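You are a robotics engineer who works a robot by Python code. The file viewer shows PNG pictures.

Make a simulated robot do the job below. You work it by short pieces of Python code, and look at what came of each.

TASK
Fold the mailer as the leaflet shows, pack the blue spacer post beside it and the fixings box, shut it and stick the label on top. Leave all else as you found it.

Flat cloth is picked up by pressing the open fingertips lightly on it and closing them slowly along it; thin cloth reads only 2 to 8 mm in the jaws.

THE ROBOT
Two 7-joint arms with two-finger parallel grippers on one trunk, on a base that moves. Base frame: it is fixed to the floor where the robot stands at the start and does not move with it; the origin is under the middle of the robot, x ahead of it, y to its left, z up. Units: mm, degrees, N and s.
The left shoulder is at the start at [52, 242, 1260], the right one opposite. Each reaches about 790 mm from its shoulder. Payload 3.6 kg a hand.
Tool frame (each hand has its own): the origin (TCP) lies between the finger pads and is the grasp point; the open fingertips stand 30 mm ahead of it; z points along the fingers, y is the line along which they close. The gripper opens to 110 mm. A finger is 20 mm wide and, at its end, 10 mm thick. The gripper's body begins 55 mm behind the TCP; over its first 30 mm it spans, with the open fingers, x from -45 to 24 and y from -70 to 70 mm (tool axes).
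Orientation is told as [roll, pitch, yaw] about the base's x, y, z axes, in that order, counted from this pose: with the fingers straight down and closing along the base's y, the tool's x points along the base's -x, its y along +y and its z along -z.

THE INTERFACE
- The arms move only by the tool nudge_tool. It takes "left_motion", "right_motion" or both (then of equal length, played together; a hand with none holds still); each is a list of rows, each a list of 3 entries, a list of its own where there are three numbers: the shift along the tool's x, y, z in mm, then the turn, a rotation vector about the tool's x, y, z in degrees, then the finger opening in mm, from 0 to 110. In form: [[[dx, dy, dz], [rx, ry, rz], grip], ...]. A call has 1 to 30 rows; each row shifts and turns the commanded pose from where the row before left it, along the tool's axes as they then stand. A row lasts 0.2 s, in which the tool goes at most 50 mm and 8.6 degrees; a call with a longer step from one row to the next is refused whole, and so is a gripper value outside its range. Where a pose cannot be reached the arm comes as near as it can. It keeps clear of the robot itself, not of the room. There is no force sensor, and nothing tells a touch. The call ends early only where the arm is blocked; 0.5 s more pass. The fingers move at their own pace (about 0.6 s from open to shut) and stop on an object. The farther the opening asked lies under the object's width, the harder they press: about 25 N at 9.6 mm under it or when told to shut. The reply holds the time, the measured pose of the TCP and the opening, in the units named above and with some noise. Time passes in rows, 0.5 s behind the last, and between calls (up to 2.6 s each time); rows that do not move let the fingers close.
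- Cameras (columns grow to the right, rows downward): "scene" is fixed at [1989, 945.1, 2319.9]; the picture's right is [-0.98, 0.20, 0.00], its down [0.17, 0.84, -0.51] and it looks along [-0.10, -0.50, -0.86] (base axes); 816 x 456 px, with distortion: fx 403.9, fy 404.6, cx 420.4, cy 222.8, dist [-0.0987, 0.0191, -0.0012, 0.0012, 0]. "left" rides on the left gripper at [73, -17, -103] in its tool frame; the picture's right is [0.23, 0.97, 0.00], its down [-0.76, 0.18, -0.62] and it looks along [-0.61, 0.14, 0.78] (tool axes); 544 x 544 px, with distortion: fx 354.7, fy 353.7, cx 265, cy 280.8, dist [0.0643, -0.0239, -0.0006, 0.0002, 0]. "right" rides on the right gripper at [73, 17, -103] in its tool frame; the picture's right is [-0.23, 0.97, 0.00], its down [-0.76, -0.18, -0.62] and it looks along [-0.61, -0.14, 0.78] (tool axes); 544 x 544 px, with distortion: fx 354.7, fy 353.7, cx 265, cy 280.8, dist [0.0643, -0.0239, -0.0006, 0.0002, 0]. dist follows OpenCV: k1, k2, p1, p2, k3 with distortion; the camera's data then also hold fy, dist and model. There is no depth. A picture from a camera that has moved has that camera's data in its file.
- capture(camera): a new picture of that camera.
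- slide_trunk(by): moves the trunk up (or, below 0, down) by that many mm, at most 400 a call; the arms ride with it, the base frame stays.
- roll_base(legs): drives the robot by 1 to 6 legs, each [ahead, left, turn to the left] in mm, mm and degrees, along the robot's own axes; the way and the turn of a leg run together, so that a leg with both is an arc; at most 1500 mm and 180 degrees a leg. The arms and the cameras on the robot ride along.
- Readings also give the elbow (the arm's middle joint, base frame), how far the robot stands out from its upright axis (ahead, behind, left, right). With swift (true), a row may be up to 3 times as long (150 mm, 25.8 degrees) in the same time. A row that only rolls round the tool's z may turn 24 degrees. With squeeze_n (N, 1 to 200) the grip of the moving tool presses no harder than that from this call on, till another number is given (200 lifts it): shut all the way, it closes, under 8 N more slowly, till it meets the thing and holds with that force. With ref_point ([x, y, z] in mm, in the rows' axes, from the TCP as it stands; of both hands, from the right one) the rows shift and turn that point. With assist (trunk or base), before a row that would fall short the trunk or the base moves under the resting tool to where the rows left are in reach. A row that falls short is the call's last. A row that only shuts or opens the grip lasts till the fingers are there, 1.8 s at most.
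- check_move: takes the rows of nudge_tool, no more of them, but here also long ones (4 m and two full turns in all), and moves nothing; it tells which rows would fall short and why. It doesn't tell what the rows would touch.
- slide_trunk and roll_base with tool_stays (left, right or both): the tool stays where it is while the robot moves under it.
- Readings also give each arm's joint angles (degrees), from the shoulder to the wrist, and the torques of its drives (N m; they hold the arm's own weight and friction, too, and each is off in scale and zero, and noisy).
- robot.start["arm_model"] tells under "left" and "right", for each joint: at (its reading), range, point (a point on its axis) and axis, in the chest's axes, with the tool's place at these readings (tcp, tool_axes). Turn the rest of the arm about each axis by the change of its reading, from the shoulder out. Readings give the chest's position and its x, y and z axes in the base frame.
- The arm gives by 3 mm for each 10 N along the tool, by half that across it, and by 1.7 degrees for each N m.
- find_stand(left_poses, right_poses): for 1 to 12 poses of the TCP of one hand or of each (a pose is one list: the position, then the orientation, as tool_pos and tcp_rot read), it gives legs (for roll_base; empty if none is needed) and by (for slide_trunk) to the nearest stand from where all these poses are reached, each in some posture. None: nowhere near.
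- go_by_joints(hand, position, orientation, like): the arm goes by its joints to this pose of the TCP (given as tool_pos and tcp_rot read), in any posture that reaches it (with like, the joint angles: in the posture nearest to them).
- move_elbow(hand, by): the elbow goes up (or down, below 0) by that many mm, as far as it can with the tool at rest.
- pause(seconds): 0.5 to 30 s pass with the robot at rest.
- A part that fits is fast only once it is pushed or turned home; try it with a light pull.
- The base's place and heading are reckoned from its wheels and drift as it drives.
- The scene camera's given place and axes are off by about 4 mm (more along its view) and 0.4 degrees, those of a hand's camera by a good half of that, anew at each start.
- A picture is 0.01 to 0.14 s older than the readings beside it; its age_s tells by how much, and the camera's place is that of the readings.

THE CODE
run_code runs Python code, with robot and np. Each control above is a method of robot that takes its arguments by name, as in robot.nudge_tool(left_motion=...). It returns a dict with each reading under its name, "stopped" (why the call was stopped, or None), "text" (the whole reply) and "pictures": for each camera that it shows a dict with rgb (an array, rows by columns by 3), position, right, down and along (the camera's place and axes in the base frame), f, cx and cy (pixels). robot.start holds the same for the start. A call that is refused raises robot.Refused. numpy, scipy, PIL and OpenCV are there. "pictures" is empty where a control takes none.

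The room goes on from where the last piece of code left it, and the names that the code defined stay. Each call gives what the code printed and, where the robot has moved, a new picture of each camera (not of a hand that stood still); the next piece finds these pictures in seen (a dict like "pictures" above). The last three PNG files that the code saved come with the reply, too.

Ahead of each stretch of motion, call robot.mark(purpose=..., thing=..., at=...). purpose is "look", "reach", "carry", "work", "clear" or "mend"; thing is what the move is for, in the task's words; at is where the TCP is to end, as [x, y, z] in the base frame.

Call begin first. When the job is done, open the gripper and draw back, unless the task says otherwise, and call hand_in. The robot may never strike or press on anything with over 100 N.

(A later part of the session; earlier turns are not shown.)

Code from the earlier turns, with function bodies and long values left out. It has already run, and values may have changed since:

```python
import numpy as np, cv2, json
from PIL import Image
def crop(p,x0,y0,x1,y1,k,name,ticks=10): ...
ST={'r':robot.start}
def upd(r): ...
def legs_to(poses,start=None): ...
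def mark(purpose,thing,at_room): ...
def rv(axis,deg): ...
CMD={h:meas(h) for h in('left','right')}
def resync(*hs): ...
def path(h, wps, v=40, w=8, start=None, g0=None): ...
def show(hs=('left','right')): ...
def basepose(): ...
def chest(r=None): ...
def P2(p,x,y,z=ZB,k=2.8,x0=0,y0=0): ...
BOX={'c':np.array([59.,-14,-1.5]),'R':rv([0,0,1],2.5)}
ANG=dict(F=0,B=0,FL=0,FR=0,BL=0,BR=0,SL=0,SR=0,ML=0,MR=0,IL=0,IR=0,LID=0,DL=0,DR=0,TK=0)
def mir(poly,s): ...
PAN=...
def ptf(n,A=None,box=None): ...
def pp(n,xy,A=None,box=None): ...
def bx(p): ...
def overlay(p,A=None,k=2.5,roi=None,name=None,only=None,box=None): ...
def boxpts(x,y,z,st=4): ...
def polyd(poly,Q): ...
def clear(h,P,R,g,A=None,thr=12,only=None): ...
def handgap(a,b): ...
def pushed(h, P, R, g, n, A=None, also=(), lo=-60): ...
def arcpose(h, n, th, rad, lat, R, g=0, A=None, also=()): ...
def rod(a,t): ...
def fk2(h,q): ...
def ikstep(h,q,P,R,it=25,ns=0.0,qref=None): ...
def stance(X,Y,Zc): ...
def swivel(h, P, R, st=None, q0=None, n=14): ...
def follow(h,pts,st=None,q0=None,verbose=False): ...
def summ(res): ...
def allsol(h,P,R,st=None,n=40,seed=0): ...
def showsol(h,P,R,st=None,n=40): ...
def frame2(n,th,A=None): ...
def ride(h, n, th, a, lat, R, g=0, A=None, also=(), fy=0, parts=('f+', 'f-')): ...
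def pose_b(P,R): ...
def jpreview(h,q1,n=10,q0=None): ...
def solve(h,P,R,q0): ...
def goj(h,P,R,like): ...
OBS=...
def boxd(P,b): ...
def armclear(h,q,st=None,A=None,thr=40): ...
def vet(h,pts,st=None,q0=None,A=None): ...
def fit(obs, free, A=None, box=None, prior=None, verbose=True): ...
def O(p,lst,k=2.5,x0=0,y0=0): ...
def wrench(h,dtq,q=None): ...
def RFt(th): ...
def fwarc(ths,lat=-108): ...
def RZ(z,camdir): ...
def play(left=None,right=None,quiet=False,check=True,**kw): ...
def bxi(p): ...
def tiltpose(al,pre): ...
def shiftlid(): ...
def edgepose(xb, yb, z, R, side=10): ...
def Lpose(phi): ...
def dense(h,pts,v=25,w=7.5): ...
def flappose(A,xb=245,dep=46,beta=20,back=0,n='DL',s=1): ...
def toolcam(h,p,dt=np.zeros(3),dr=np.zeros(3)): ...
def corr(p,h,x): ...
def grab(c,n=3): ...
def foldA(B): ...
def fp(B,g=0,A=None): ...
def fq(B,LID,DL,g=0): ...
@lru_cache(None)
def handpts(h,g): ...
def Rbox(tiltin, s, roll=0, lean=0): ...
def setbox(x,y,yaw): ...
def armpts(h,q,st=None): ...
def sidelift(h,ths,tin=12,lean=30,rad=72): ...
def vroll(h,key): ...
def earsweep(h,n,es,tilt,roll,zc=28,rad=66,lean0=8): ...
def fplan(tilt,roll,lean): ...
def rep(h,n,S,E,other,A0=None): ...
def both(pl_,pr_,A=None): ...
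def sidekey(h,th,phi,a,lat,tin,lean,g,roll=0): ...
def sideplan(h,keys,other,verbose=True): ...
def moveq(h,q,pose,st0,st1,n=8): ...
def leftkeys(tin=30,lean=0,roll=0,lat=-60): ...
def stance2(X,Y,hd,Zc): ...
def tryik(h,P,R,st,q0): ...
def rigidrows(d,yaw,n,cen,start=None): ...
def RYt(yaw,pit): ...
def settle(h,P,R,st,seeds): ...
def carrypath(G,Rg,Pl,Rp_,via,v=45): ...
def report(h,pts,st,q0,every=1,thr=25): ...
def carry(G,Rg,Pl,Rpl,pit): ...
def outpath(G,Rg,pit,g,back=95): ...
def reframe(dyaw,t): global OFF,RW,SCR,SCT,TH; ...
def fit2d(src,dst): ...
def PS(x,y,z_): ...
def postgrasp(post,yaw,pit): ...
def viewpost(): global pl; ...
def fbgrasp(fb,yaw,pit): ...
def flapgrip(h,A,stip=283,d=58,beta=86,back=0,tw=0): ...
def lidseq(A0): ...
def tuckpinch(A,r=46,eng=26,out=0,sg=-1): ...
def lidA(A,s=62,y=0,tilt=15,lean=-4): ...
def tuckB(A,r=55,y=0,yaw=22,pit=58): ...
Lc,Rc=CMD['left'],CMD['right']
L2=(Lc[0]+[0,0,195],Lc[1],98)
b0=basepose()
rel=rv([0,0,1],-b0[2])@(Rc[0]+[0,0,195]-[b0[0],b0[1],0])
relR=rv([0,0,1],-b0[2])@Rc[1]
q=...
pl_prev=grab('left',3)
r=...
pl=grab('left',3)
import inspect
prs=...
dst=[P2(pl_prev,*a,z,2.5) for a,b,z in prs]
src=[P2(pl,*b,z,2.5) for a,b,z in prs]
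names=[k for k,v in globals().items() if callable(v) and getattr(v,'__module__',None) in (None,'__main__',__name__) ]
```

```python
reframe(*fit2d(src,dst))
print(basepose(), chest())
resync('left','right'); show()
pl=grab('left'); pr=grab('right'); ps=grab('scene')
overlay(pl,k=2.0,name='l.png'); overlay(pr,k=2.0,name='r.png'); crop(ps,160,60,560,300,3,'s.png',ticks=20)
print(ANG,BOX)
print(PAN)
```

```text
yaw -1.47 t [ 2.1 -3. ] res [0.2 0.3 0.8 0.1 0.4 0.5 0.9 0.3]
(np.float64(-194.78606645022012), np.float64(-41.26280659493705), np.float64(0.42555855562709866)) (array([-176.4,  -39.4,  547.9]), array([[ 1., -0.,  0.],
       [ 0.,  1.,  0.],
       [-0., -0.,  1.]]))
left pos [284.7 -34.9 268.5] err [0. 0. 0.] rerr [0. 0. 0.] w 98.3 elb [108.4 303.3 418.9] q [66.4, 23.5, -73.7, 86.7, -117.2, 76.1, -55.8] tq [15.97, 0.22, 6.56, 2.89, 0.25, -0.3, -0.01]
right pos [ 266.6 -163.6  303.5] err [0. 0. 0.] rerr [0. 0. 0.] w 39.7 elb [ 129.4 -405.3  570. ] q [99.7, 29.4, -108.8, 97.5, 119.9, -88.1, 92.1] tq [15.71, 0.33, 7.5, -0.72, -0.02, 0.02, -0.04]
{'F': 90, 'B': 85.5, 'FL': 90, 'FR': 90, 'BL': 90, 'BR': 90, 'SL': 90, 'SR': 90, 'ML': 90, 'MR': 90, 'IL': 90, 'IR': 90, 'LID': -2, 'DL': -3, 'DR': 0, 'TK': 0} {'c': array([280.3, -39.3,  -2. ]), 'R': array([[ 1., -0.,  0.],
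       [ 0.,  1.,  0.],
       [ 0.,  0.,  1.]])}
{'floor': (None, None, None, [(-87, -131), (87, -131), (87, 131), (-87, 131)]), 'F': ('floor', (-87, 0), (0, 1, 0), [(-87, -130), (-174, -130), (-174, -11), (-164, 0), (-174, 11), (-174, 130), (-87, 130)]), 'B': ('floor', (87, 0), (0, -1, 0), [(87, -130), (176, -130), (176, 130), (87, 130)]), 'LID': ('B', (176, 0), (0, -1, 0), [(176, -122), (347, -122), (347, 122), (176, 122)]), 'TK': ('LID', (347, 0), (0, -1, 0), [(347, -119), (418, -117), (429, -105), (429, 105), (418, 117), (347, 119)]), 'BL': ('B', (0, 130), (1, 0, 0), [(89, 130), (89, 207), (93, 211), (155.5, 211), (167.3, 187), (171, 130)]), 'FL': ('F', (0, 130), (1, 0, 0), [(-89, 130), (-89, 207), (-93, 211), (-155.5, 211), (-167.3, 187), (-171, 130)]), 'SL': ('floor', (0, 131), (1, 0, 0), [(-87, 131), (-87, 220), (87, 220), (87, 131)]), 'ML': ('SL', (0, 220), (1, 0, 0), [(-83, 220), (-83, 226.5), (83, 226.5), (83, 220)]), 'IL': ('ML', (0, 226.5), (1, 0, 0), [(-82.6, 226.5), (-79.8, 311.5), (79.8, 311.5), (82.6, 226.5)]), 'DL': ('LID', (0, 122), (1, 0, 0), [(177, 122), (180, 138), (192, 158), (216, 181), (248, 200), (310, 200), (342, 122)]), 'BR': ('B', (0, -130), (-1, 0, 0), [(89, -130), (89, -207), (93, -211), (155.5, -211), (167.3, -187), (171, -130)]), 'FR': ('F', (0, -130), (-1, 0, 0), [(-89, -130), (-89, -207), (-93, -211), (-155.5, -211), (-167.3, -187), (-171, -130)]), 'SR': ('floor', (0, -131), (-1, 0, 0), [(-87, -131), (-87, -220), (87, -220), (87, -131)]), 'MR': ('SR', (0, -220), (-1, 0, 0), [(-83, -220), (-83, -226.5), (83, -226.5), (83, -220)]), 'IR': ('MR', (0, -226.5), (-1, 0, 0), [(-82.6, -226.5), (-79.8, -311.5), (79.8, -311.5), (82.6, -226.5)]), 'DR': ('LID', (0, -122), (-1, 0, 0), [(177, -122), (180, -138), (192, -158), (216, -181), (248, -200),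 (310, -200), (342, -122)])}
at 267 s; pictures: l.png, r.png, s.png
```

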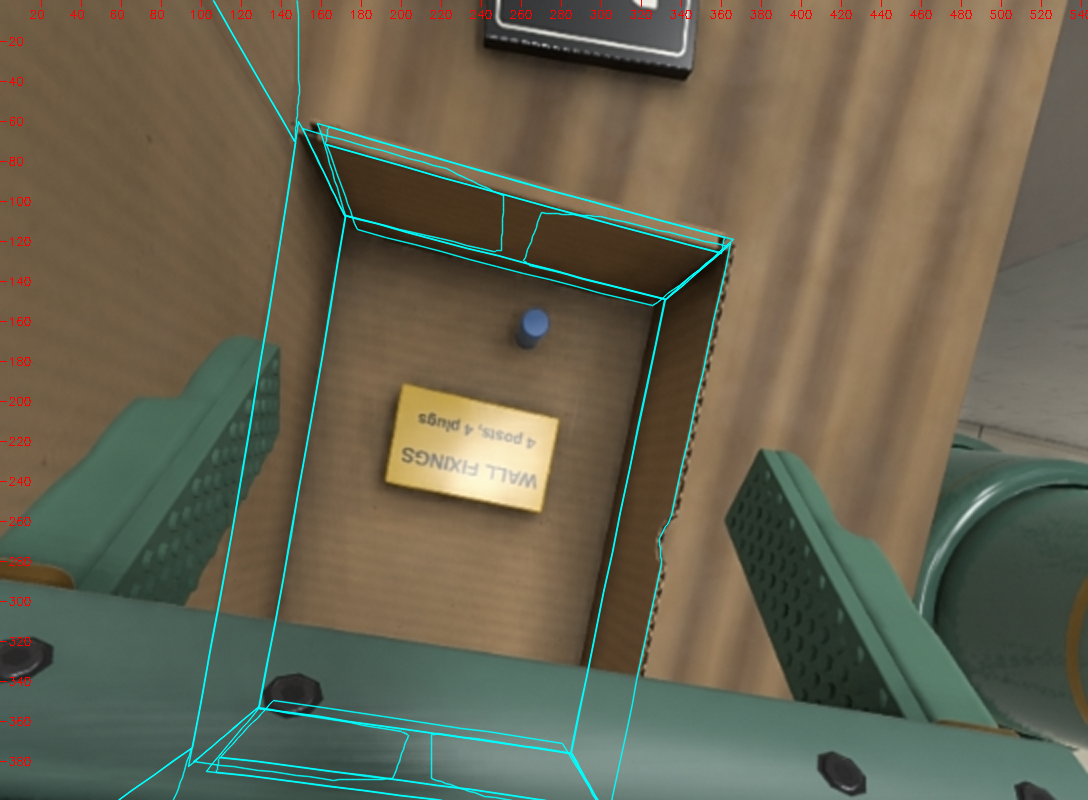

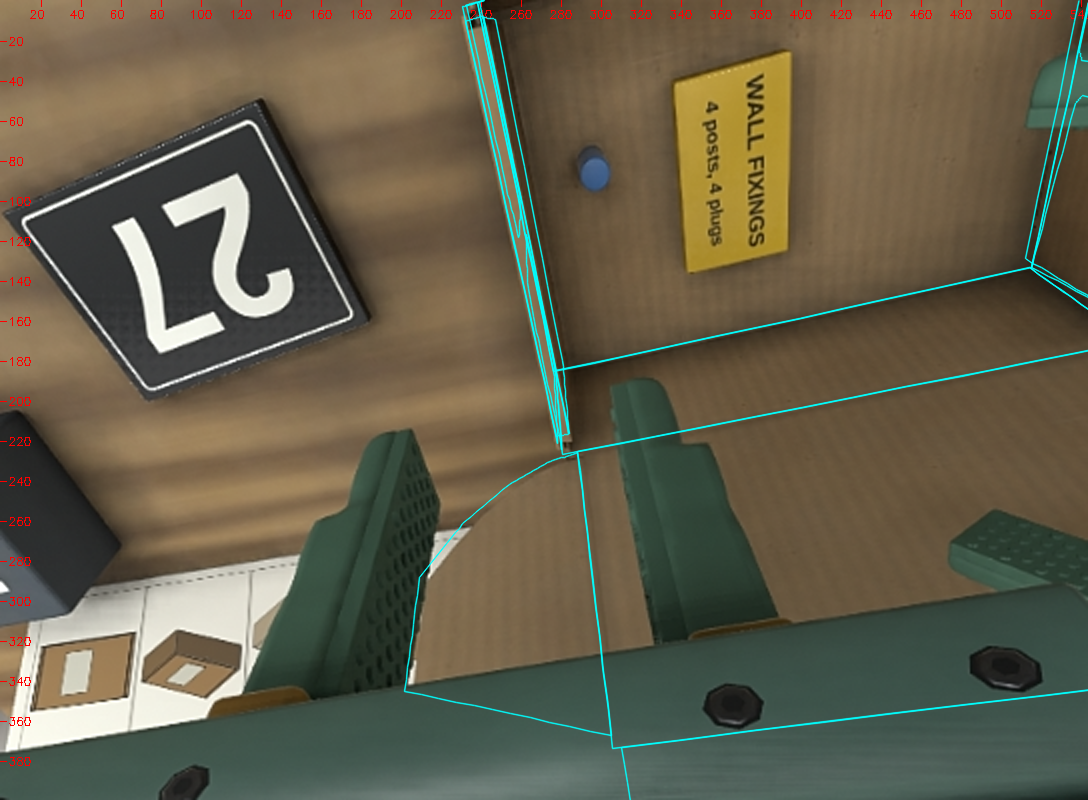

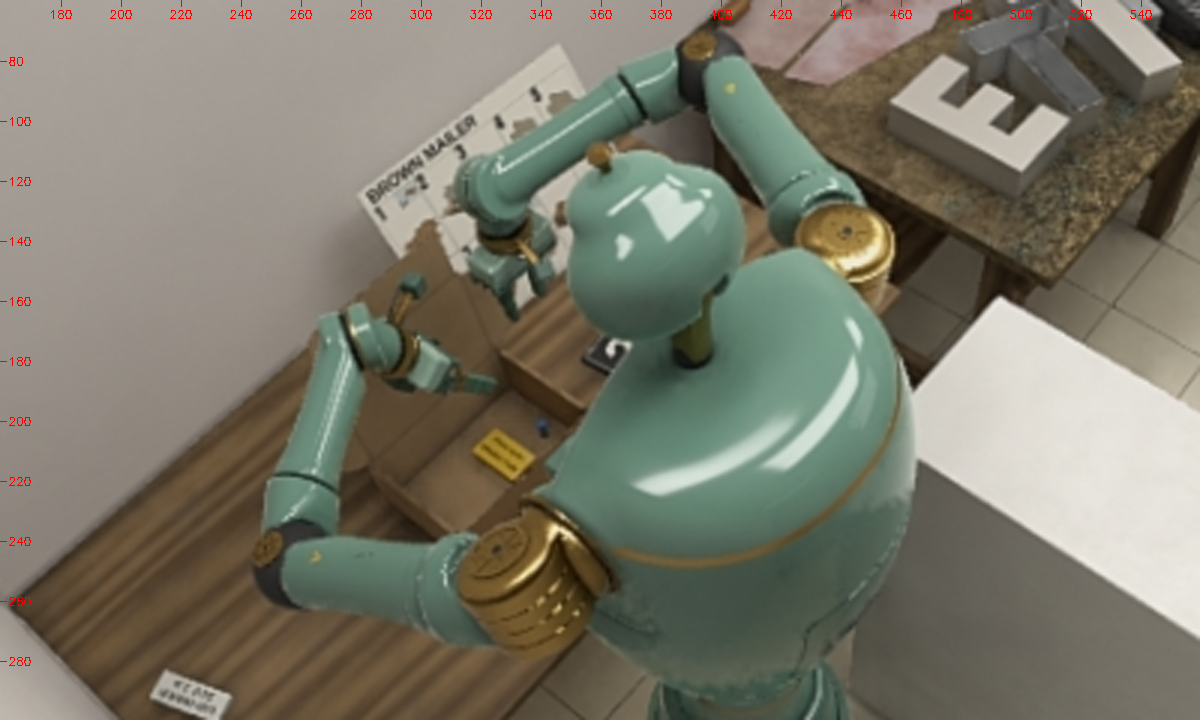

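```python
np.set_printoptions(precision=2,suppress=True,linewidth=200)
st=chest()
S=lidseq(ANG)
HL=flapgrip('left',ANG,back=45);HR=flapgrip('right',ANG,back=45)
print(HL,HR)
qL,e,el=solve('left',*HL,[88,16,-104,43,133,-96,-38]);print(qL,e,el)
qR,e,el=solve('right',*HR,[87,17,-101,44,131,-97,-34]);print(qR,e,el)
jpreview('left',qL,12)
print('R path');pR=path('right',[(*HR,40)]);print(len(pR));res=report('right',pR,st,None,2)
print('fold')
fL=[(*flapgrip('left',A),0) for A in S];fR=[(*flapgrip('right',A),0) for A in S]
rl=follow('left',[(*HL,30)]+fL,st,qL);rr=follow('right',[(*HR,30)]+fR,st,res[-1][4])
for A,a,b,x,y in zip(S,fL,fR,rl[1:],rr[1:]):
    print(round(A['DL']),round(A['LID']),a[0].round(),b[0].round(),'gap',handgap(a,b),round(x[0]),x[4].round(),round(y[0]),y[4].round(),{k:v for k,v in clear('left',*a,A,thr=8).items() if k[:2] not in('f+','f-') or 'DL' not in k})
```

```text
(array([397.51, 146.26, 267.  ]), array([[ 0.04,  0.99, -0.12],
       [ 1.  , -0.05, -0.07],
       [-0.08, -0.11, -0.99]])) (array([ 395.51, -224.13,  267.37]), array([[-0.  , -0.99, -0.11],
       [-1.  , -0.  ,  0.07],
       [-0.07,  0.11, -0.99]]))
[  87.77   12.58 -103.05   36.95  135.05  -98.73  -39.99] 0.012965582063140375 [149.24 245.54 513.05]
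[  87.42   16.18 -100.61   42.3   132.27  -98.64  -34.38] 0.20350344395143458 [ 151.47 -337.5   512.84]
[284. -34. 269.] z [ 0.01 -0.56 -0.83] box [217. -62. 238.] [350. 132. 487.] elb [110. 304. 422.]
[293. -73. 299.] z [-0.02 -0.77 -0.64] box [ 226. -107.  265.] [362. 135. 481.] elb [115. 298. 429.]
[323. -96. 336.] z [ 0.06 -0.91 -0.42] box [ 251. -138.  298.] [387. 135. 473.] elb [120. 293. 437.]
[373. -97. 367.] z [ 0.26 -0.94 -0.23] box [ 272. -146.  325.] [435. 137. 480.] elb [124. 287. 445.]
[433. -76. 383.] z [ 0.5  -0.85 -0.14] box [ 279. -131.  334.] [491. 147. 475.] elb [129. 282. 453.]
[489. -33. 378.] z [ 0.72 -0.67 -0.17] box [290. -91. 321.] [537. 155. 460.] elb [133. 277. 461.]
[526.  21. 354.] z [ 0.85 -0.43 -0.3 ] box [304. -32. 291.] [557. 164. 464.] elb [136. 271. 469.]
[537.  76. 319.] z [ 0.84 -0.19 -0.5 ] box [316.  33. 254.] [587. 198. 473.] elb [140. 266. 478.]
[520. 120. 284.] z [ 0.69 -0.02 -0.72] box [327.  70. 222.] [583. 223. 483.] elb [143. 261. 486.]
[484. 146. 260.] z [ 0.45  0.06 -0.89] box [342.  90. 207.] [551. 240. 489.] elb [145. 256. 495.]
[440. 153. 254.] z [ 0.16  0.03 -0.99] box [362. 103. 215.] [506. 247. 492.] elb [147. 251. 504.]
[398. 146. 267.] z [-0.12 -0.07 -0.99] box [332. 104. 230.] [472. 252. 506.] elb [149. 246. 513.]
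R path
12
[ 277. -169.  300.] 0 [  98.   30. -107.   94.  120.  -89.   82.] [ 131. -409.  563.] {} {}
[ 299. -179.  294.] 0 [  94.   30. -103.   88.  120.  -91.   62.] [ 131. -410.  547.] {} {}
[ 320. -189.  288.] 0 [  91.   29. -100.   81.  121.  -93.   42.] [ 132. -406.  532.] {} {}
[ 342. -199.  282.] 0 [ 88.  27. -96.  73. 122. -96.  22.] [ 135. -396.  519.] {} {}
[ 363. -209.  276.] 0 [  85.   24.  -93.   63.  123. -100.    2.] [ 140. -381.  508.] {} {'f-:DR': 10.0, 'body:TK': 20.5}
[ 385. -219.  270.] 0 [  83.   20.  -89.   50.  124. -103.  -20.] [ 145. -356.  498.] {} {'f-:DR': 12.1, 'body:TK': 22.1}
[ 396. -224.  267.] 0 [  83.   16.  -87.   42.  123. -105.  -31.] [ 149. -339.  495.] {} {'f+:DR': 20.2, 'f-:DR': 20.2}
fold
-3 -2 [392. 143. 222.] [ 390. -221.  223.] gap 281 0 [  83.   11. -103.   34.  132.  -94.  -44.] 0 [ 79.  15. -88.  39. 119. -99. -35.] {}
5 -2 [384. 143. 223.] [ 382. -220.  224.] gap 276 0 [  85.   14. -105.   42.  131.  -91.  -32.] 0 [ 79.  18. -89.  46. 119. -98. -24.] {}
14 -2 [375. 141. 224.] [ 374. -219.  225.] gap 269 0 [  86.   17. -107.   49.  130.  -88.  -21.] 0 [ 79.  20. -91.  52. 119. -97. -13.] {}
22 -2 [367. 139. 225.] [ 366. -216.  226.] gap 260 0 [  87.   19. -109.   54.  130.  -86.  -11.] 0 [ 80.  22. -92.  57. 119. -95.  -3.] {}
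30 -2 [359. 135. 226.] [ 359. -212.  226.] gap 252 0 [  89.   20. -112.   58.  129.  -83.   -1.] 0 [ 81.  23. -94.  61. 118. -94.   8.] {}
38 -2 [352. 130. 227.] [ 352. -207.  227.] gap 235 0 [  90.   20. -114.   62.  128.  -81.    9.] 0 [ 82.  24. -96.  64. 118. -92.  18.] {}
46 -2 [346. 124. 228.] [ 346. -201.  228.] gap 216 0 [  92.   20. -116.   65.  128.  -79.   19.] 0 [ 83.  25. -97.  67. 117. -91.  28.] {}
55 -2 [340. 118. 228.] [ 341. -195.  228.] gap 197 0 [  93.   20. -118.   67.  128.  -77.   29.] 0 [ 83.  24. -99.  69. 117. -90.  37.] {}
63 -2 [336. 110. 229.] [ 337. -187.  229.] gap 179 0 [  94.   19. -119.   69.  128.  -76.   39.] 0 [  84.   24. -101.   70.  117.  -89.   47.] {}
71 -2 [333. 102. 229.] [ 333. -180.  229.] gap 163 0 [  95.   18. -121.   70.  128.  -75.   48.] 0 [  85.   23. -102.   71.  117.  -88.   56.] {}
79 -2 [331.  94. 229.] [ 331. -172.  229.] gap 148 0 [  96.   17. -122.   70.  128.  -75.   58.] 0 [  86.   22. -104.   71.  117.  -88.   65.] {}
88 -2 [330.  85. 230.] [ 331. -163.  230.] gap 135 0 [  96.   15. -123.   69.  129.  -75.   67.] 0 [  87.   20. -105.   71.  118.  -87.   74.] {}
96 -2 [330.  77. 230.] [ 331. -155.  230.] gap 113 0 [  96.   13. -123.   68.  129.  -75.   76.] 0 [  88.   19. -106.   70.  119.  -87.   83.] {}
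96 5 [308.  77. 222.] [ 309. -155.  222.] gap 113 0 [ 100.   17. -128.   84.  113.  -63.   87.] 0 [  89.   24. -110.   85.  105.  -78.   93.] {}
96 12 [287.  76. 212.] [ 288. -155.  212.] gap 113 0 [ 102.   18. -132.   95.   94.  -56.  104.] 0 [  90.   26. -114.   96.   89.  -73.  105.] {}
96 18 [268.  76. 199.] [ 269. -155.  199.] gap 113 0 [ 101.   18. -134.  104.   74.  -58.  124.] 0 [  89.   28. -117.  105.   73.  -73.  119.] {}
96 25 [255.  76. 186.] [ 256. -155.  186.] gap 113 0 [  97.   19. -134.  109.   60.  -66.  139.] 0 [  86.   28. -119.  109.   60.  -77.  131.] {}
96 32 [244.  76. 172.] [ 245. -155.  172.] gap 113 0 [  91.   20. -133.  111.   50.  -76.  148.] 0 [  81.   28. -121.  112.   50.  -83.  140.] {}
96 38 [235.  76. 157.] [ 236. -155.  157.] gap 113 0 [  83.   22. -131.  111.   42.  -86.  155.] 0 [  75.   28. -121.  112.   40.  -89.  147.] {}
96 45 [228.  76. 141.] [ 228. -155.  141.] gap 113 0 [  75.   23. -129.  110.   33.  -94.  158.] 0 [  69.   27. -121.  110.   30.  -95.  152.] {}
96 52 [222.  76. 124.] [ 223. -155.  124.] gap 113 0 [  67.   23. -127.  106.   24.  -99.  161.] 0 [  62.   27. -121.  107.   20.  -99.  156.] {}
at 267 s; pictures: none, as the robot has not moved
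```

```python
def jcheck(h,q0,q1,g,other=None,A=None,n=24,verbose=False):
    c,C=chest();w={};L=0;Pp=None;dev=0;Ps=[]
    for t in np.linspace(0,1,n):
        q=np.array(q0)+(np.array(q1)-np.array(q0))*t
        p,R,pts,_=fk2(h,q);P=c+C@p;R=C@R;Ps.append(P)
        d=dict(clear(h,P,R,g,A,thr=60));d={k.split(':')[1]:min(v2 for k2,v2 in d.items() if k2.split(':')[1]==k.split(':')[1]) for k in d}
        d.update({'arm:'+k:v for k,v in armclear(h,q,None,A,60).items()})
        Wp=np.vstack(list(handpts(h,int(g)).values()))[::5]@R.T+P
        for k,b in OBS.items():
            x=boxd(Wp,b).min()
            if x<60: d['hand:'+k]=round(x)
        if other is not None: d['other']=handgap((P,R,g),other) if h=='left' else handgap(other,(P,R,g))
        for k,v in d.items(): w[k]=min(v,w.get(k,999))
        if verbose: print(P.round(),d)
    Ps=np.array(Ps);u=Ps[-1]-Ps[0];tt=np.clip((Ps-Ps[0])@u/(u@u),0,1);dev=np.linalg.norm(Ps-Ps[0]-tt[:,None]*u,axis=1).max()
    return w,'len',round(np.linalg.norm(np.diff(Ps,axis=0),axis=1).sum()),'dev',round(dev),'sink',round(min(Ps[0,2],Ps[-1,2])-Ps[:,2].min())
q0=np.array(ST['r']['left_joint angles'])
for T in ([300,160,320],[270,160,300],[330,160,340],[250,160,280],[350,170,350]):
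    q1,e,el=solve('left',T,HL[1],[88,16,-104,43,133,-96,-38]);print(T,q1.round(),round(e,1),jcheck('left',q0,q1,30,(*HR,40)))
```

```text
[300, 160, 320] [  99.   35. -107.   84.  133.  -94.  -19.] 0.0 ({'TK': 19.6, 'other': 78, 'LID': 41.5, 'DL': 44.2}, 'len', 630, 'dev', 215, 'sink', 0)
[270, 160, 300] [  99.   38. -109.   93.  128.  -90.  -15.] 0.1 ({'TK': -1.0, 'other': 84, 'LID': 30.8, 'DL': 34.5}, 'len', 618, 'dev', 202, 'sink', 0)
[330, 160, 340] [ 100.   31. -106.   75.  137.  -99.  -22.] 0.2 ({'TK': 31.7, 'other': 73, 'DL': 57.9}, 'len', 642, 'dev', 219, 'sink', 0)
[250, 160, 280] [  97.   40. -110.   98.  124.  -87.  -14.] 0.2 ({'TK': -1.0, 'other': 87, 'LID': 20.7, 'DL': 25.1}, 'len', 607, 'dev', 184, 'sink', 0)
[350, 170, 350] [ 100.   29. -105.   67.  139. -102.  -25.] 0.1 ({'TK': 42.9, 'other': 73}, 'len', 655, 'dev', 218, 'sink', 0)
at 267 s; pictures: none, as the robot has not moved
```

```python
out=[]
Hup=flapgrip('left',ANG,back=100)
for Sp,Rs in [([260,120,300],RYt(-90,34)),([260,150,330],RYt(-90,20)),([250,200,320],RYt(-90,34)),([270,180,330],RYt(-90,50)),([280,120,340],RYt(-70,50)),([250,150,330],RYt(-50,34))]:
    pL=path('left',[(Sp,Rs,30)]);res=follow('left',pL);qs=res[-1][4]
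    print(Sp,len(pL),summ(res),qs.round())
    for T in (Hup[0],[360,160,320],[320,180,300]):
        q1,e,el=solve('left',T,HL[1],[88,16,-104,43,133,-96,-38]);print('   ',np.round(T),q1.round(),round(e,1),jcheck('left',qs,q1,30,(*HR,40),n=16))
```

```text
[260, 120, 300] 4 maxerr 0.0 margin 44 (j4) elbY 336..420 elbZ 427..451 qend [  65.   48.  -69.  100. -107.   81.  -70.] [  65.   48.  -69.  100. -107.   81.  -70.]
    [404. 150. 321.] [  93.   13. -102.   37.  140. -106.  -37.] 0.2 ({'other': 183, 'TK': 40.4, 'DL': 50.2}, 'len', 624, 'dev', 156, 'sink', 1)
    [360 160 320] [  96.   25. -105.   62.  137. -100.  -28.] 0.0 ({'other': 189, 'TK': 55.1, 'DL': 52.3}, 'len', 599, 'dev', 183, 'sink', 0)
    [320 180 300] [  96.   34. -107.   77.  132.  -94.  -25.] 0.0 ({'other': 195, 'TK': 58.7, 'DL': 42.5}, 'len', 590, 'dev', 214, 'sink', 6)
[260, 150, 330] 5 maxerr 0.0 margin 41 (j4) elbY 331..422 elbZ 436..495 qend [  78.   49.  -77.  103. -115.   93.  -67.] [  78.   49.  -77.  103. -115.   93.  -67.]
    [404. 150. 321.] [  93.   13. -102.   37.  140. -106.  -37.] 0.2 ({'other': 182, 'DL': 58.0, 'TK': 57.2}, 'len', 693, 'dev', 193, 'sink', 9)
    [360 160 320] [  96.   25. -105.   62.  137. -100.  -28.] 0.0 ({'other': 186, 'DL': 56.9}, 'len', 662, 'dev', 213, 'sink', 5)
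    [320 180 300] [  96.   34. -107.   77.  132.  -94.  -25.] 0.0 ({'other': 192, 'DL': 50.7}, 'len', 647, 'dev', 234, 'sink', 1)
[250, 200, 320] 7 maxerr 0.0 margin 43 (j4) elbY 332..460 elbZ 427..475 qend [  66.   60.  -67.  101. -100.   85.  -81.] [  66.   60.  -67.  101. -100.   85.  -81.]
    [404. 150. 321.] [  93.   13. -102.   37.  140. -106.  -37.] 0.2 ({'arm:wall': 28, 'other': 258, 'TK': 53.1, 'DL': 52.8}, 'len', 624, 'dev', 160, 'sink', 19)
    [360 160 320] [  96.   25. -105.   62.  137. -100.  -28.] 0.0 ({'arm:wall': 28, 'other': 255, 'DL': 55.0}, 'len', 594, 'dev', 175, 'sink', 9)
    [320 180 300] [  96.   34. -107.   77.  132.  -94.  -25.] 0.0 ({'arm:wall': 28, 'other': 256, 'DL': 47.9}, 'len', 582, 'dev', 202, 'sink', 5)
[270, 180, 330] 6 maxerr 0.0 margin 49 (j4) elbY 336..448 elbZ 422..447 qend [ 58.  56. -58.  93. -87.  82. -91.] [ 58.  56. -58.  93. -87.  82. -91.]
    [404. 150. 321.] [  93.   13. -102.   37.  140. -106.  -37.] 0.2 ({'arm:wall': 40, 'other': 271, 'TK': 54.5, 'DL': 48.1}, 'len', 570, 'dev', 155, 'sink', 28)
    [360 160 320] [  96.   25. -105.   62.  137. -100.  -28.] 0.0 ({'arm:wall': 40, 'other': 268, 'DL': 50.6}, 'len', 547, 'dev', 174, 'sink', 13)
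    [320 180 300] [  96.   34. -107.   77.  132.  -94.  -25.] 0.0 ({'arm:wall': 40, 'other': 266, 'DL': 43.7}, 'len', 541, 'dev', 204, 'sink', 6)
[280, 120, 340] 5 maxerr 0.0 margin 37 (j4) elbY 337..439 elbZ 419..428 qend [  53.   53.  -54.  107. -104.   63.  -48.] [  53.   53.  -54.  107. -104.   63.  -48.]
    [404. 150. 321.] [  93.   13. -102.   37.  140. -106.  -37.] 0.2 ({'arm:wall': 49, 'other': 218, 'TK': 49.5, 'DL': 43.7}, 'len', 553, 'dev', 136, 'sink', 34)
    [360 160 320] [  96.   25. -105.   62.  137. -100.  -28.] 0.0 ({'arm:wall': 49, 'other': 220, 'TK': 51.2, 'DL': 42.6}, 'len', 530, 'dev', 170, 'sink', 17)
    [320 180 300] [  96.   34. -107.   77.  132.  -94.  -25.] 0.0 ({'arm:wall': 49, 'other': 223, 'TK': 59.0, 'DL': 40.3}, 'len', 526, 'dev', 185, 'sink', 8)
[250, 150, 330] 5 maxerr 0.0 margin 23 (j4) elbY 342..456 elbZ 424..458 qend [  60.   58.  -62.  121. -130.   75.  -13.] [  60.   58.  -62.  121. -130.   75.  -13.]
    [404. 150. 321.] [  93.   13. -102.   37.  140. -106.  -37.] 0.2 ({'arm:wall': 32, 'other': 201, 'TK': 51.8, 'DL': 48.0}, 'len', 639, 'dev', 157, 'sink', 26)
    [360 160 320] [  96.   25. -105.   62.  137. -100.  -28.] 0.0 ({'arm:wall': 32, 'other': 206, 'TK': 54.3, 'DL': 49.9}, 'len', 613, 'dev', 182, 'sink', 12)
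    [320 180 300] [  96.   34. -107.   77.  132.  -94.  -25.] 0.0 ({'arm:wall': 32, 'other': 211, 'TK': 59.1, 'DL': 43.3}, 'len', 604, 'dev', 204, 'sink', 7)
at 267 s; pictures: none, as the robot has not moved
```

```python
HR=flapgrip('right',ANG,back=70);HL=flapgrip('left',ANG,back=70)
pR=path('right',[(*HR,36)],v=40,w=8.4)
pL=path('left',[([280,120,340],RYt(-70,50),36)],v=22,w=4)
print(len(pL),len(pR),vet('right',pR),vet('left',pL),min(min(clear('right',*x,thr=40).values(),default=99) for x in pR))
mark('reach','dust flaps of the mailer lid',HR[0])
ok=play(pL,pR)
if ok:
    qs=np.array(ST['r']['left_joint angles'])
    for T in (HL[0],flapgrip('left',ANG,back=100)[0],[385,155,325]):
        q1,e,el=solve('left',T,HL[1],[88,16,-104,43,133,-96,-38]);print('   ',np.round(T),q1.round(),round(e,1),jcheck('left',qs,q1,36,(*HR,36),n=24))
```

```text
8 11 maxerr 0.0 margin 38 (j5) elbY -410..-341 elbZ 508..563 qend [  85.   17.  -87.   43.  126. -108.  -29.] {} maxerr 0.0 margin 37 (j4) elbY 324..439 elbZ 419..428 qend [  53.   53.  -54.  107. -104.   63.  -48.] {'wall': 49} 27.2
left pos [278.69 120.98 340.2 ] err [-1.31  0.98  0.2 ] rerr [ 0.05  0.16 -0.03] w 35.5 elb [  7.85 439.3  428.6 ] q [53.6, 53.5, -54.5, 107.8, -104.0, 63.0, -48.1] tq [12.5, 3.75, 6.68, 2.46, 0.24, -0.41, 0.0]
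right pos [ 397.79 -225.87  294.9 ] err [-0.55 -0.01  2.75] rerr [ 0.03 -0.02  0.28] w 36.1 elb [ 148.68 -343.58  507.3 ] q [84.9, 17.2, -85.7, 43.6, 125.0, -109.3, -28.3] tq [20.26, 0.2, 5.69, -0.08, 0.17, -0.12, 0.06]
    [400. 148. 292.] [  90.   13. -103.   37.  137. -102.  -39.] 0.0 ({'arm:wall': 48, 'other': 214, 'TK': 35.8, 'DL': 18.7, 'LID': 55.2}, 'len', 548, 'dev', 150, 'sink', 28)
    [404. 150. 321.] [  93.   13. -102.   37.  140. -106.  -37.] 0.2 ({'arm:wall': 48, 'other': 216, 'TK': 49.4, 'DL': 42.2}, 'len', 555, 'dev', 136, 'sink', 35)
    [385 155 325] [  95.   20. -103.   50.  139. -103.  -32.] 0.3 ({'arm:wall': 48, 'other': 216, 'TK': 52.8, 'DL': 45.2}, 'len', 541, 'dev', 151, 'sink', 25)
at 270 s; pictures: scene, right, left
```

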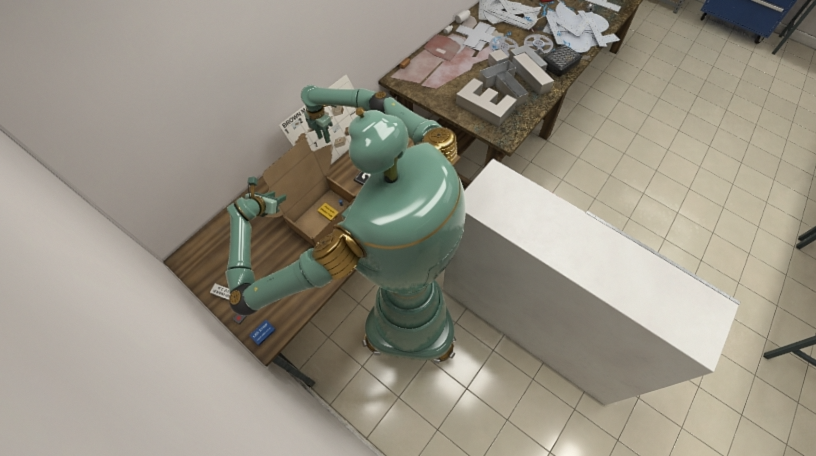

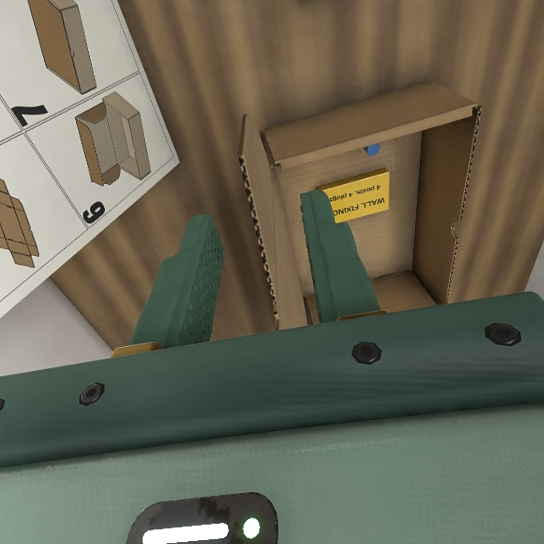

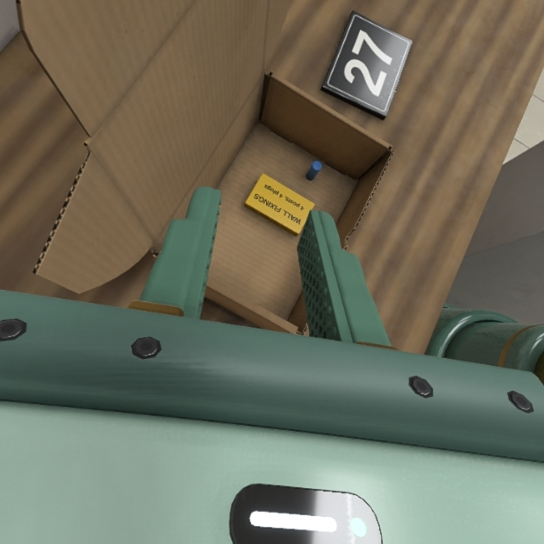

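```python
pl=grab('left');pr=grab('right');plA=pl;prA=pr
overlay(pl,k=2.5,roi=(0,0,440,350),name='l.png');overlay(pr,k=3,roi=(150,50,520,350),name='r.png')
```

```text
at 270 s; pictures: l.png, r.png
```

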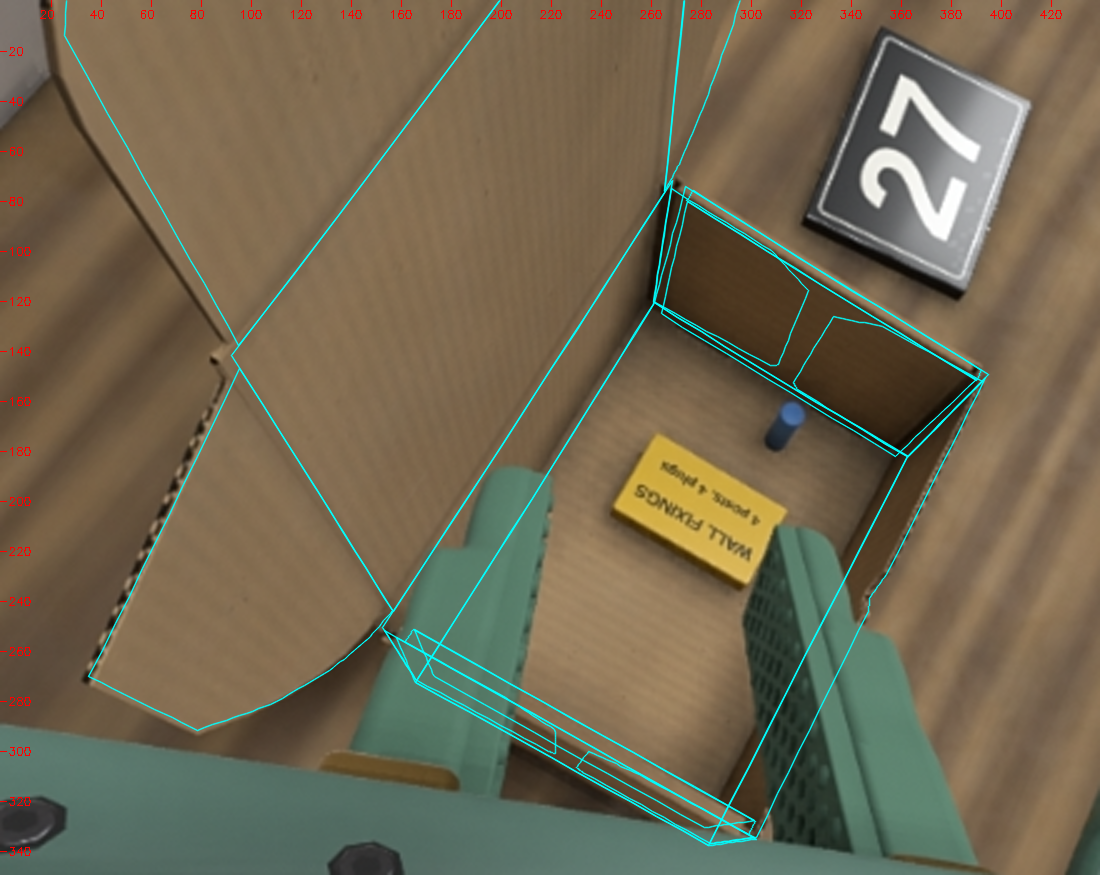

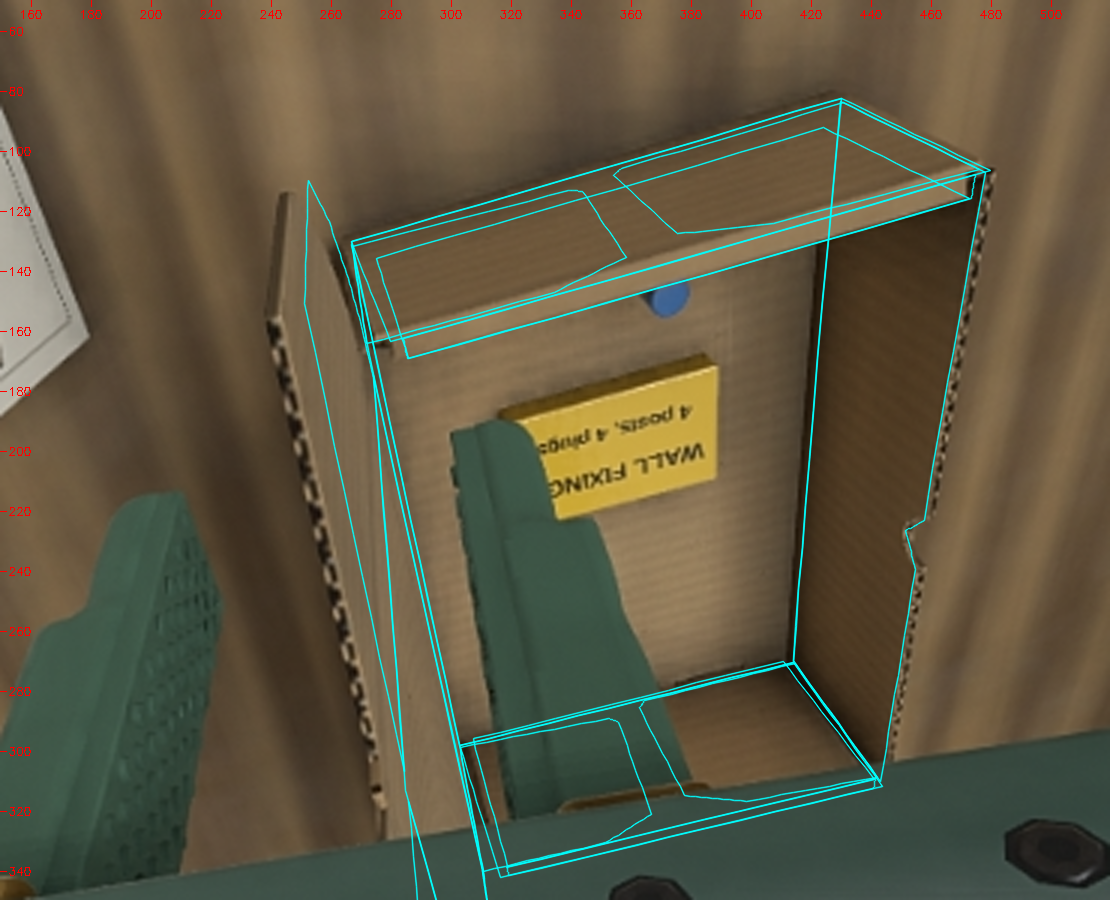

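```python
obs=O(pl,[('DL',(310,200),(87,681)),('DL',(248,200),(197,733)),('DL',(342,122),(226,378)),('LID',(347,122),(213,358))])+O(pr,[('DR',(310,-200),(273,320)),('DR',(248,-200),(287,192))],3,150,50)
A,b=fit(obs,['LID','DL','DR','B'])
A,b=fit(obs,['LID','DL','DR'])
ANG.update(A)
qs=np.array(ST['r']['left_joint angles'])
HL=flapgrip('left',ANG,back=95)
q1,e,el=solve('left',*HL,[88,16,-104,43,133,-96,-38]);print(HL[0],q1.round(),round(e,1),jcheck('left',qs,q1,36,(*HR,36),n=24))
mark('reach','left dust flap of the mailer lid',HL[0])
goj('left',*HL,q1)
```

```text
{'LID': -1.8, 'DL': -0.8, 'DR': -1.7, 'B': 84.6} res [1.8  1.05 6.72 4.57 3.15 2.32]
{'LID': -3.1, 'DL': -1.2, 'DR': -2.1} res [1.89 1.18 6.57 4.52 3.13 2.4 ]
[405.76 149.84 316.19] [  92.   11. -102.   32.  141. -107.  -37.] 0.0 ({'arm:wall': 48, 'other': 216, 'TK': 47.8, 'DL': 36.7}, 'len', 565, 'dev', 134, 'sink', 40)
left pos [406.62 150.68 316.8 ] err [0.86 0.84 0.61] rerr [-0.17 -0.03 -0.17] w 35.5 elb [148.07 232.19 529.5 ] q [89.3, 10.5, -93.7, 30.7, 134.2, -110.4, -35.8] tq [20.06, -0.18, 3.08, -0.49, 0.06, -0.04, -0.03]
right pos [ 397.97 -225.5   294.9 ] err [-0.37  0.36  2.75] rerr [-0.17  0.08  0.08] w 36.1 elb [ 149.95 -342.81  507.5 ] q [84.5, 16.9, -85.7, 43.0, 124.6, -108.9, -28.8] tq [20.3, 0.03, 5.39, 0.48, 0.05, 0.02, 0.03]
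at 275 s; pictures: scene, left
```

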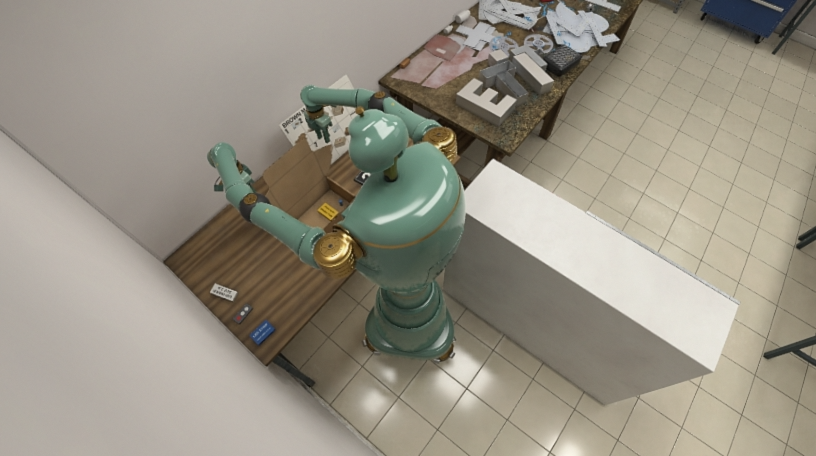

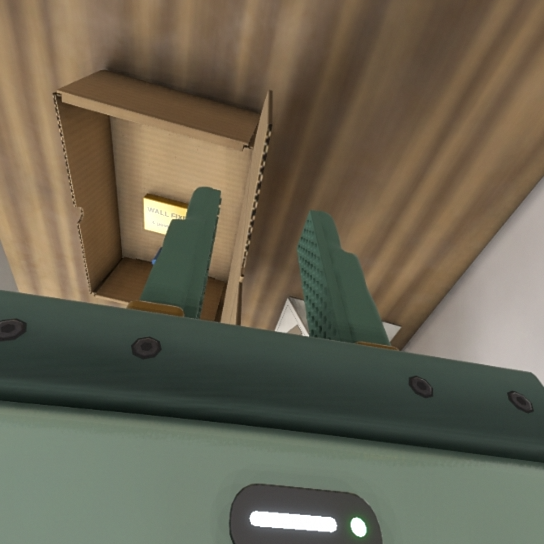

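```python
pl=grab('left');pr=grab('right')
overlay(pl,k=3.5,roi=(40,50,340,340),name='l.png');overlay(pr,k=3.5,roi=(200,60,500,350),name='r.png')
```

```text
at 275 s; pictures: l.png, r.png
```

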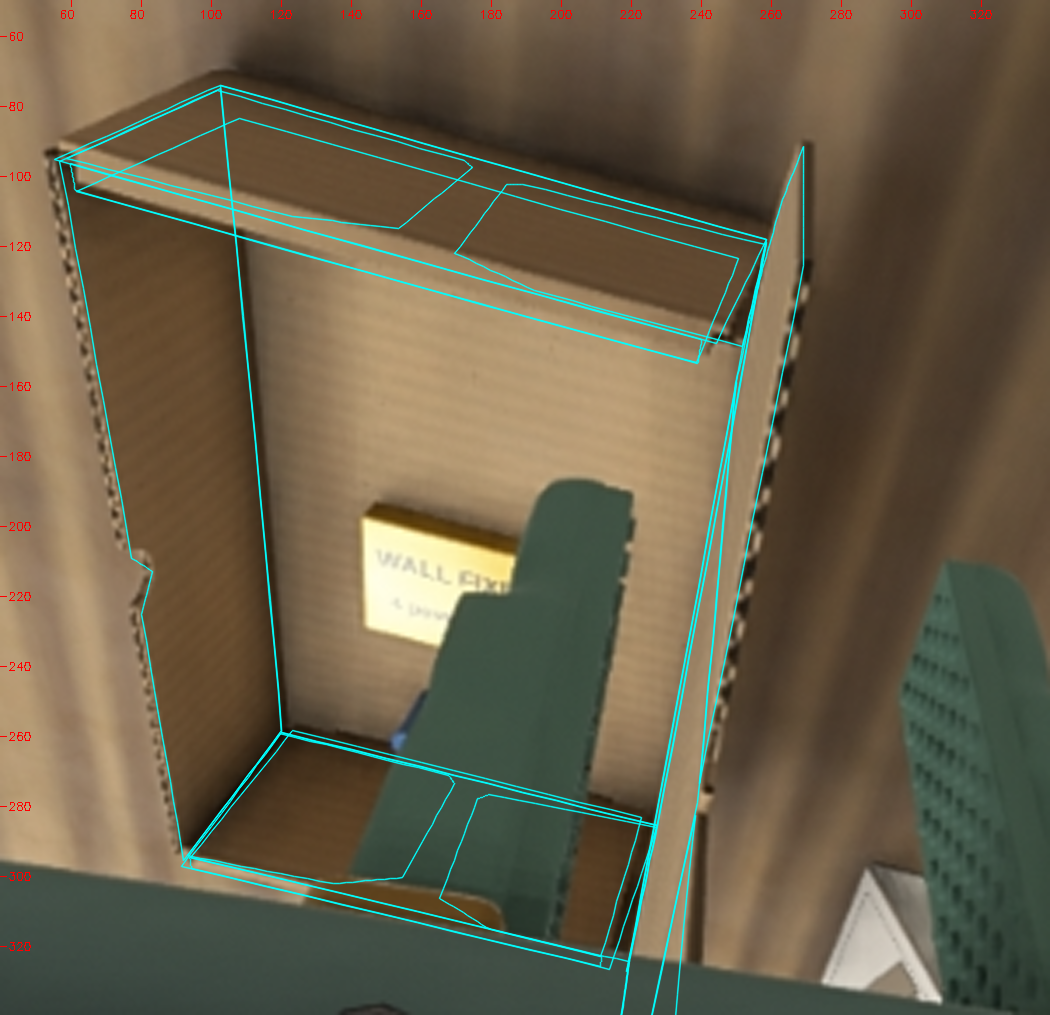

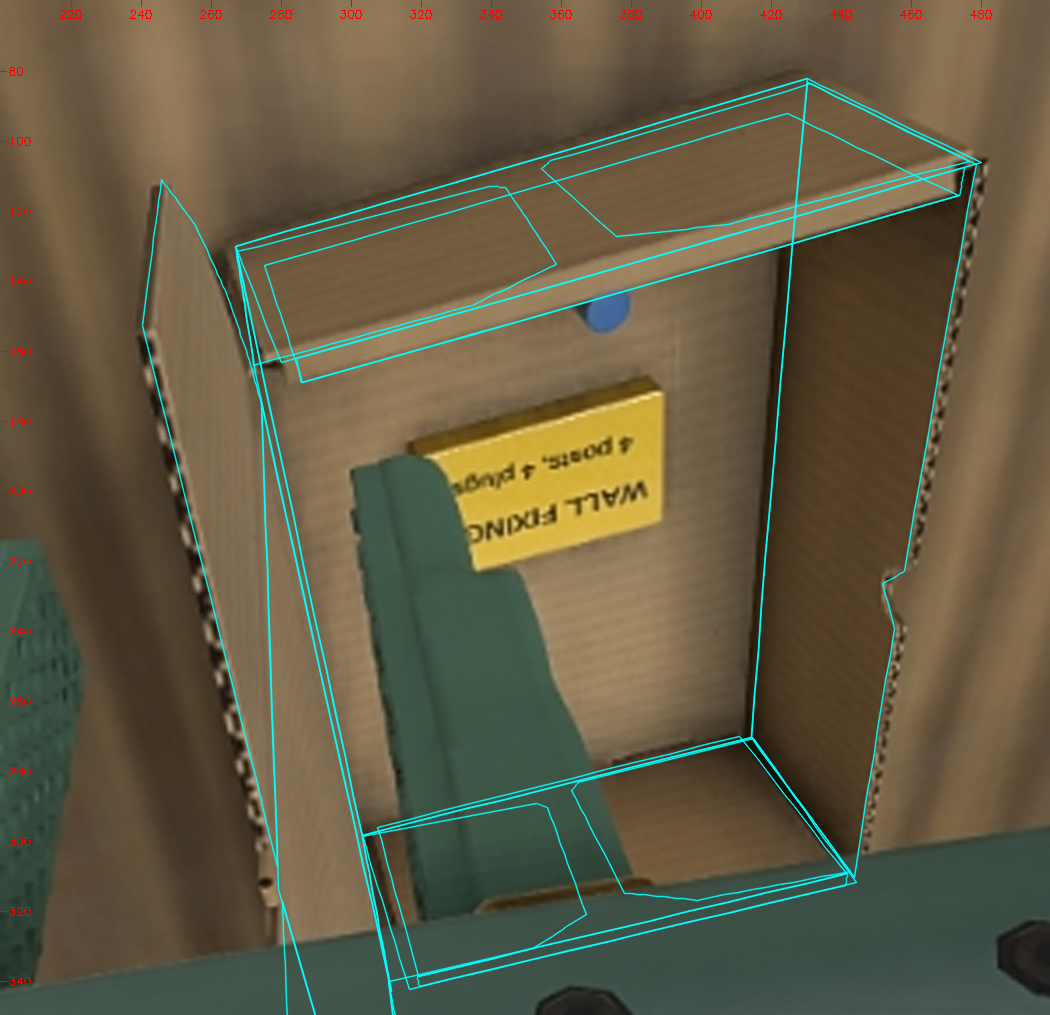

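```python
resync('left','right')
GL=flapgrip('left',ANG);GRt=flapgrip('right',ANG)
GL=(GL[0]+[0.5,1.0,0],GL[1]);GRt=(GRt[0]+[0.3,-0.3,0],GRt[1])
pL=path('left',[(*GL,28)],v=20);pR=path('right',[(GRt[0]-40*GRt[1][:,2],GRt[1],30),(*GRt,28)],v=20)
print(len(pL),len(pR),vet('left',pL),vet('right',pR))
mark('reach','dust flaps of the mailer lid',GRt[0])
play(pL,pR)
pl=grab('left');pr=grab('right')
overlay(pl,k=2.5,roi=(0,0,440,350),name='l.png');overlay(pr,k=2.5,roi=(104,0,544,350),name='r.png')
```

```text
5 4 maxerr 0.0 margin 25 (j4) elbY 221..234 elbZ 481..520 qend [ 80.   8. -95.  27. 127. -98. -43.] {'TK': 35} maxerr 0.0 margin 27 (j4) elbY -329..-304 elbZ 473..501 qend [  78.   10.  -86.   29.  119. -101.  -41.] {'TK': 34, 'hand:leaf': 2, 'leaf': 48}
left pos [392.51 142.82 222.9 ] err [-1.07 -1.35  0.63] rerr [-0.07  0.17  0.22] w 27.5 elb [146.34 231.66 481.4 ] q [81.6, 9.7, -98.1, 30.7, 129.2, -97.5, -41.3] tq [20.01, 0.82, 2.83, -0.18, 0.06, 0.07, 0.03]
right pos [ 395.81 -221.17  220.2 ] err [ 0.22  0.08 -1.95] rerr [ 0.16 -0.13 -0.18] w 28.3 elb [ 148.58 -311.81  468.3 ] q [77.9, 11.4, -84.6, 32.3, 118.4, -102.0, -39.6] tq [18.92, 0.5, 4.2, 0.5, 0.13, 0.03, 0.04]
at 276 s; pictures: scene, right, left, l.png, r.png
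```

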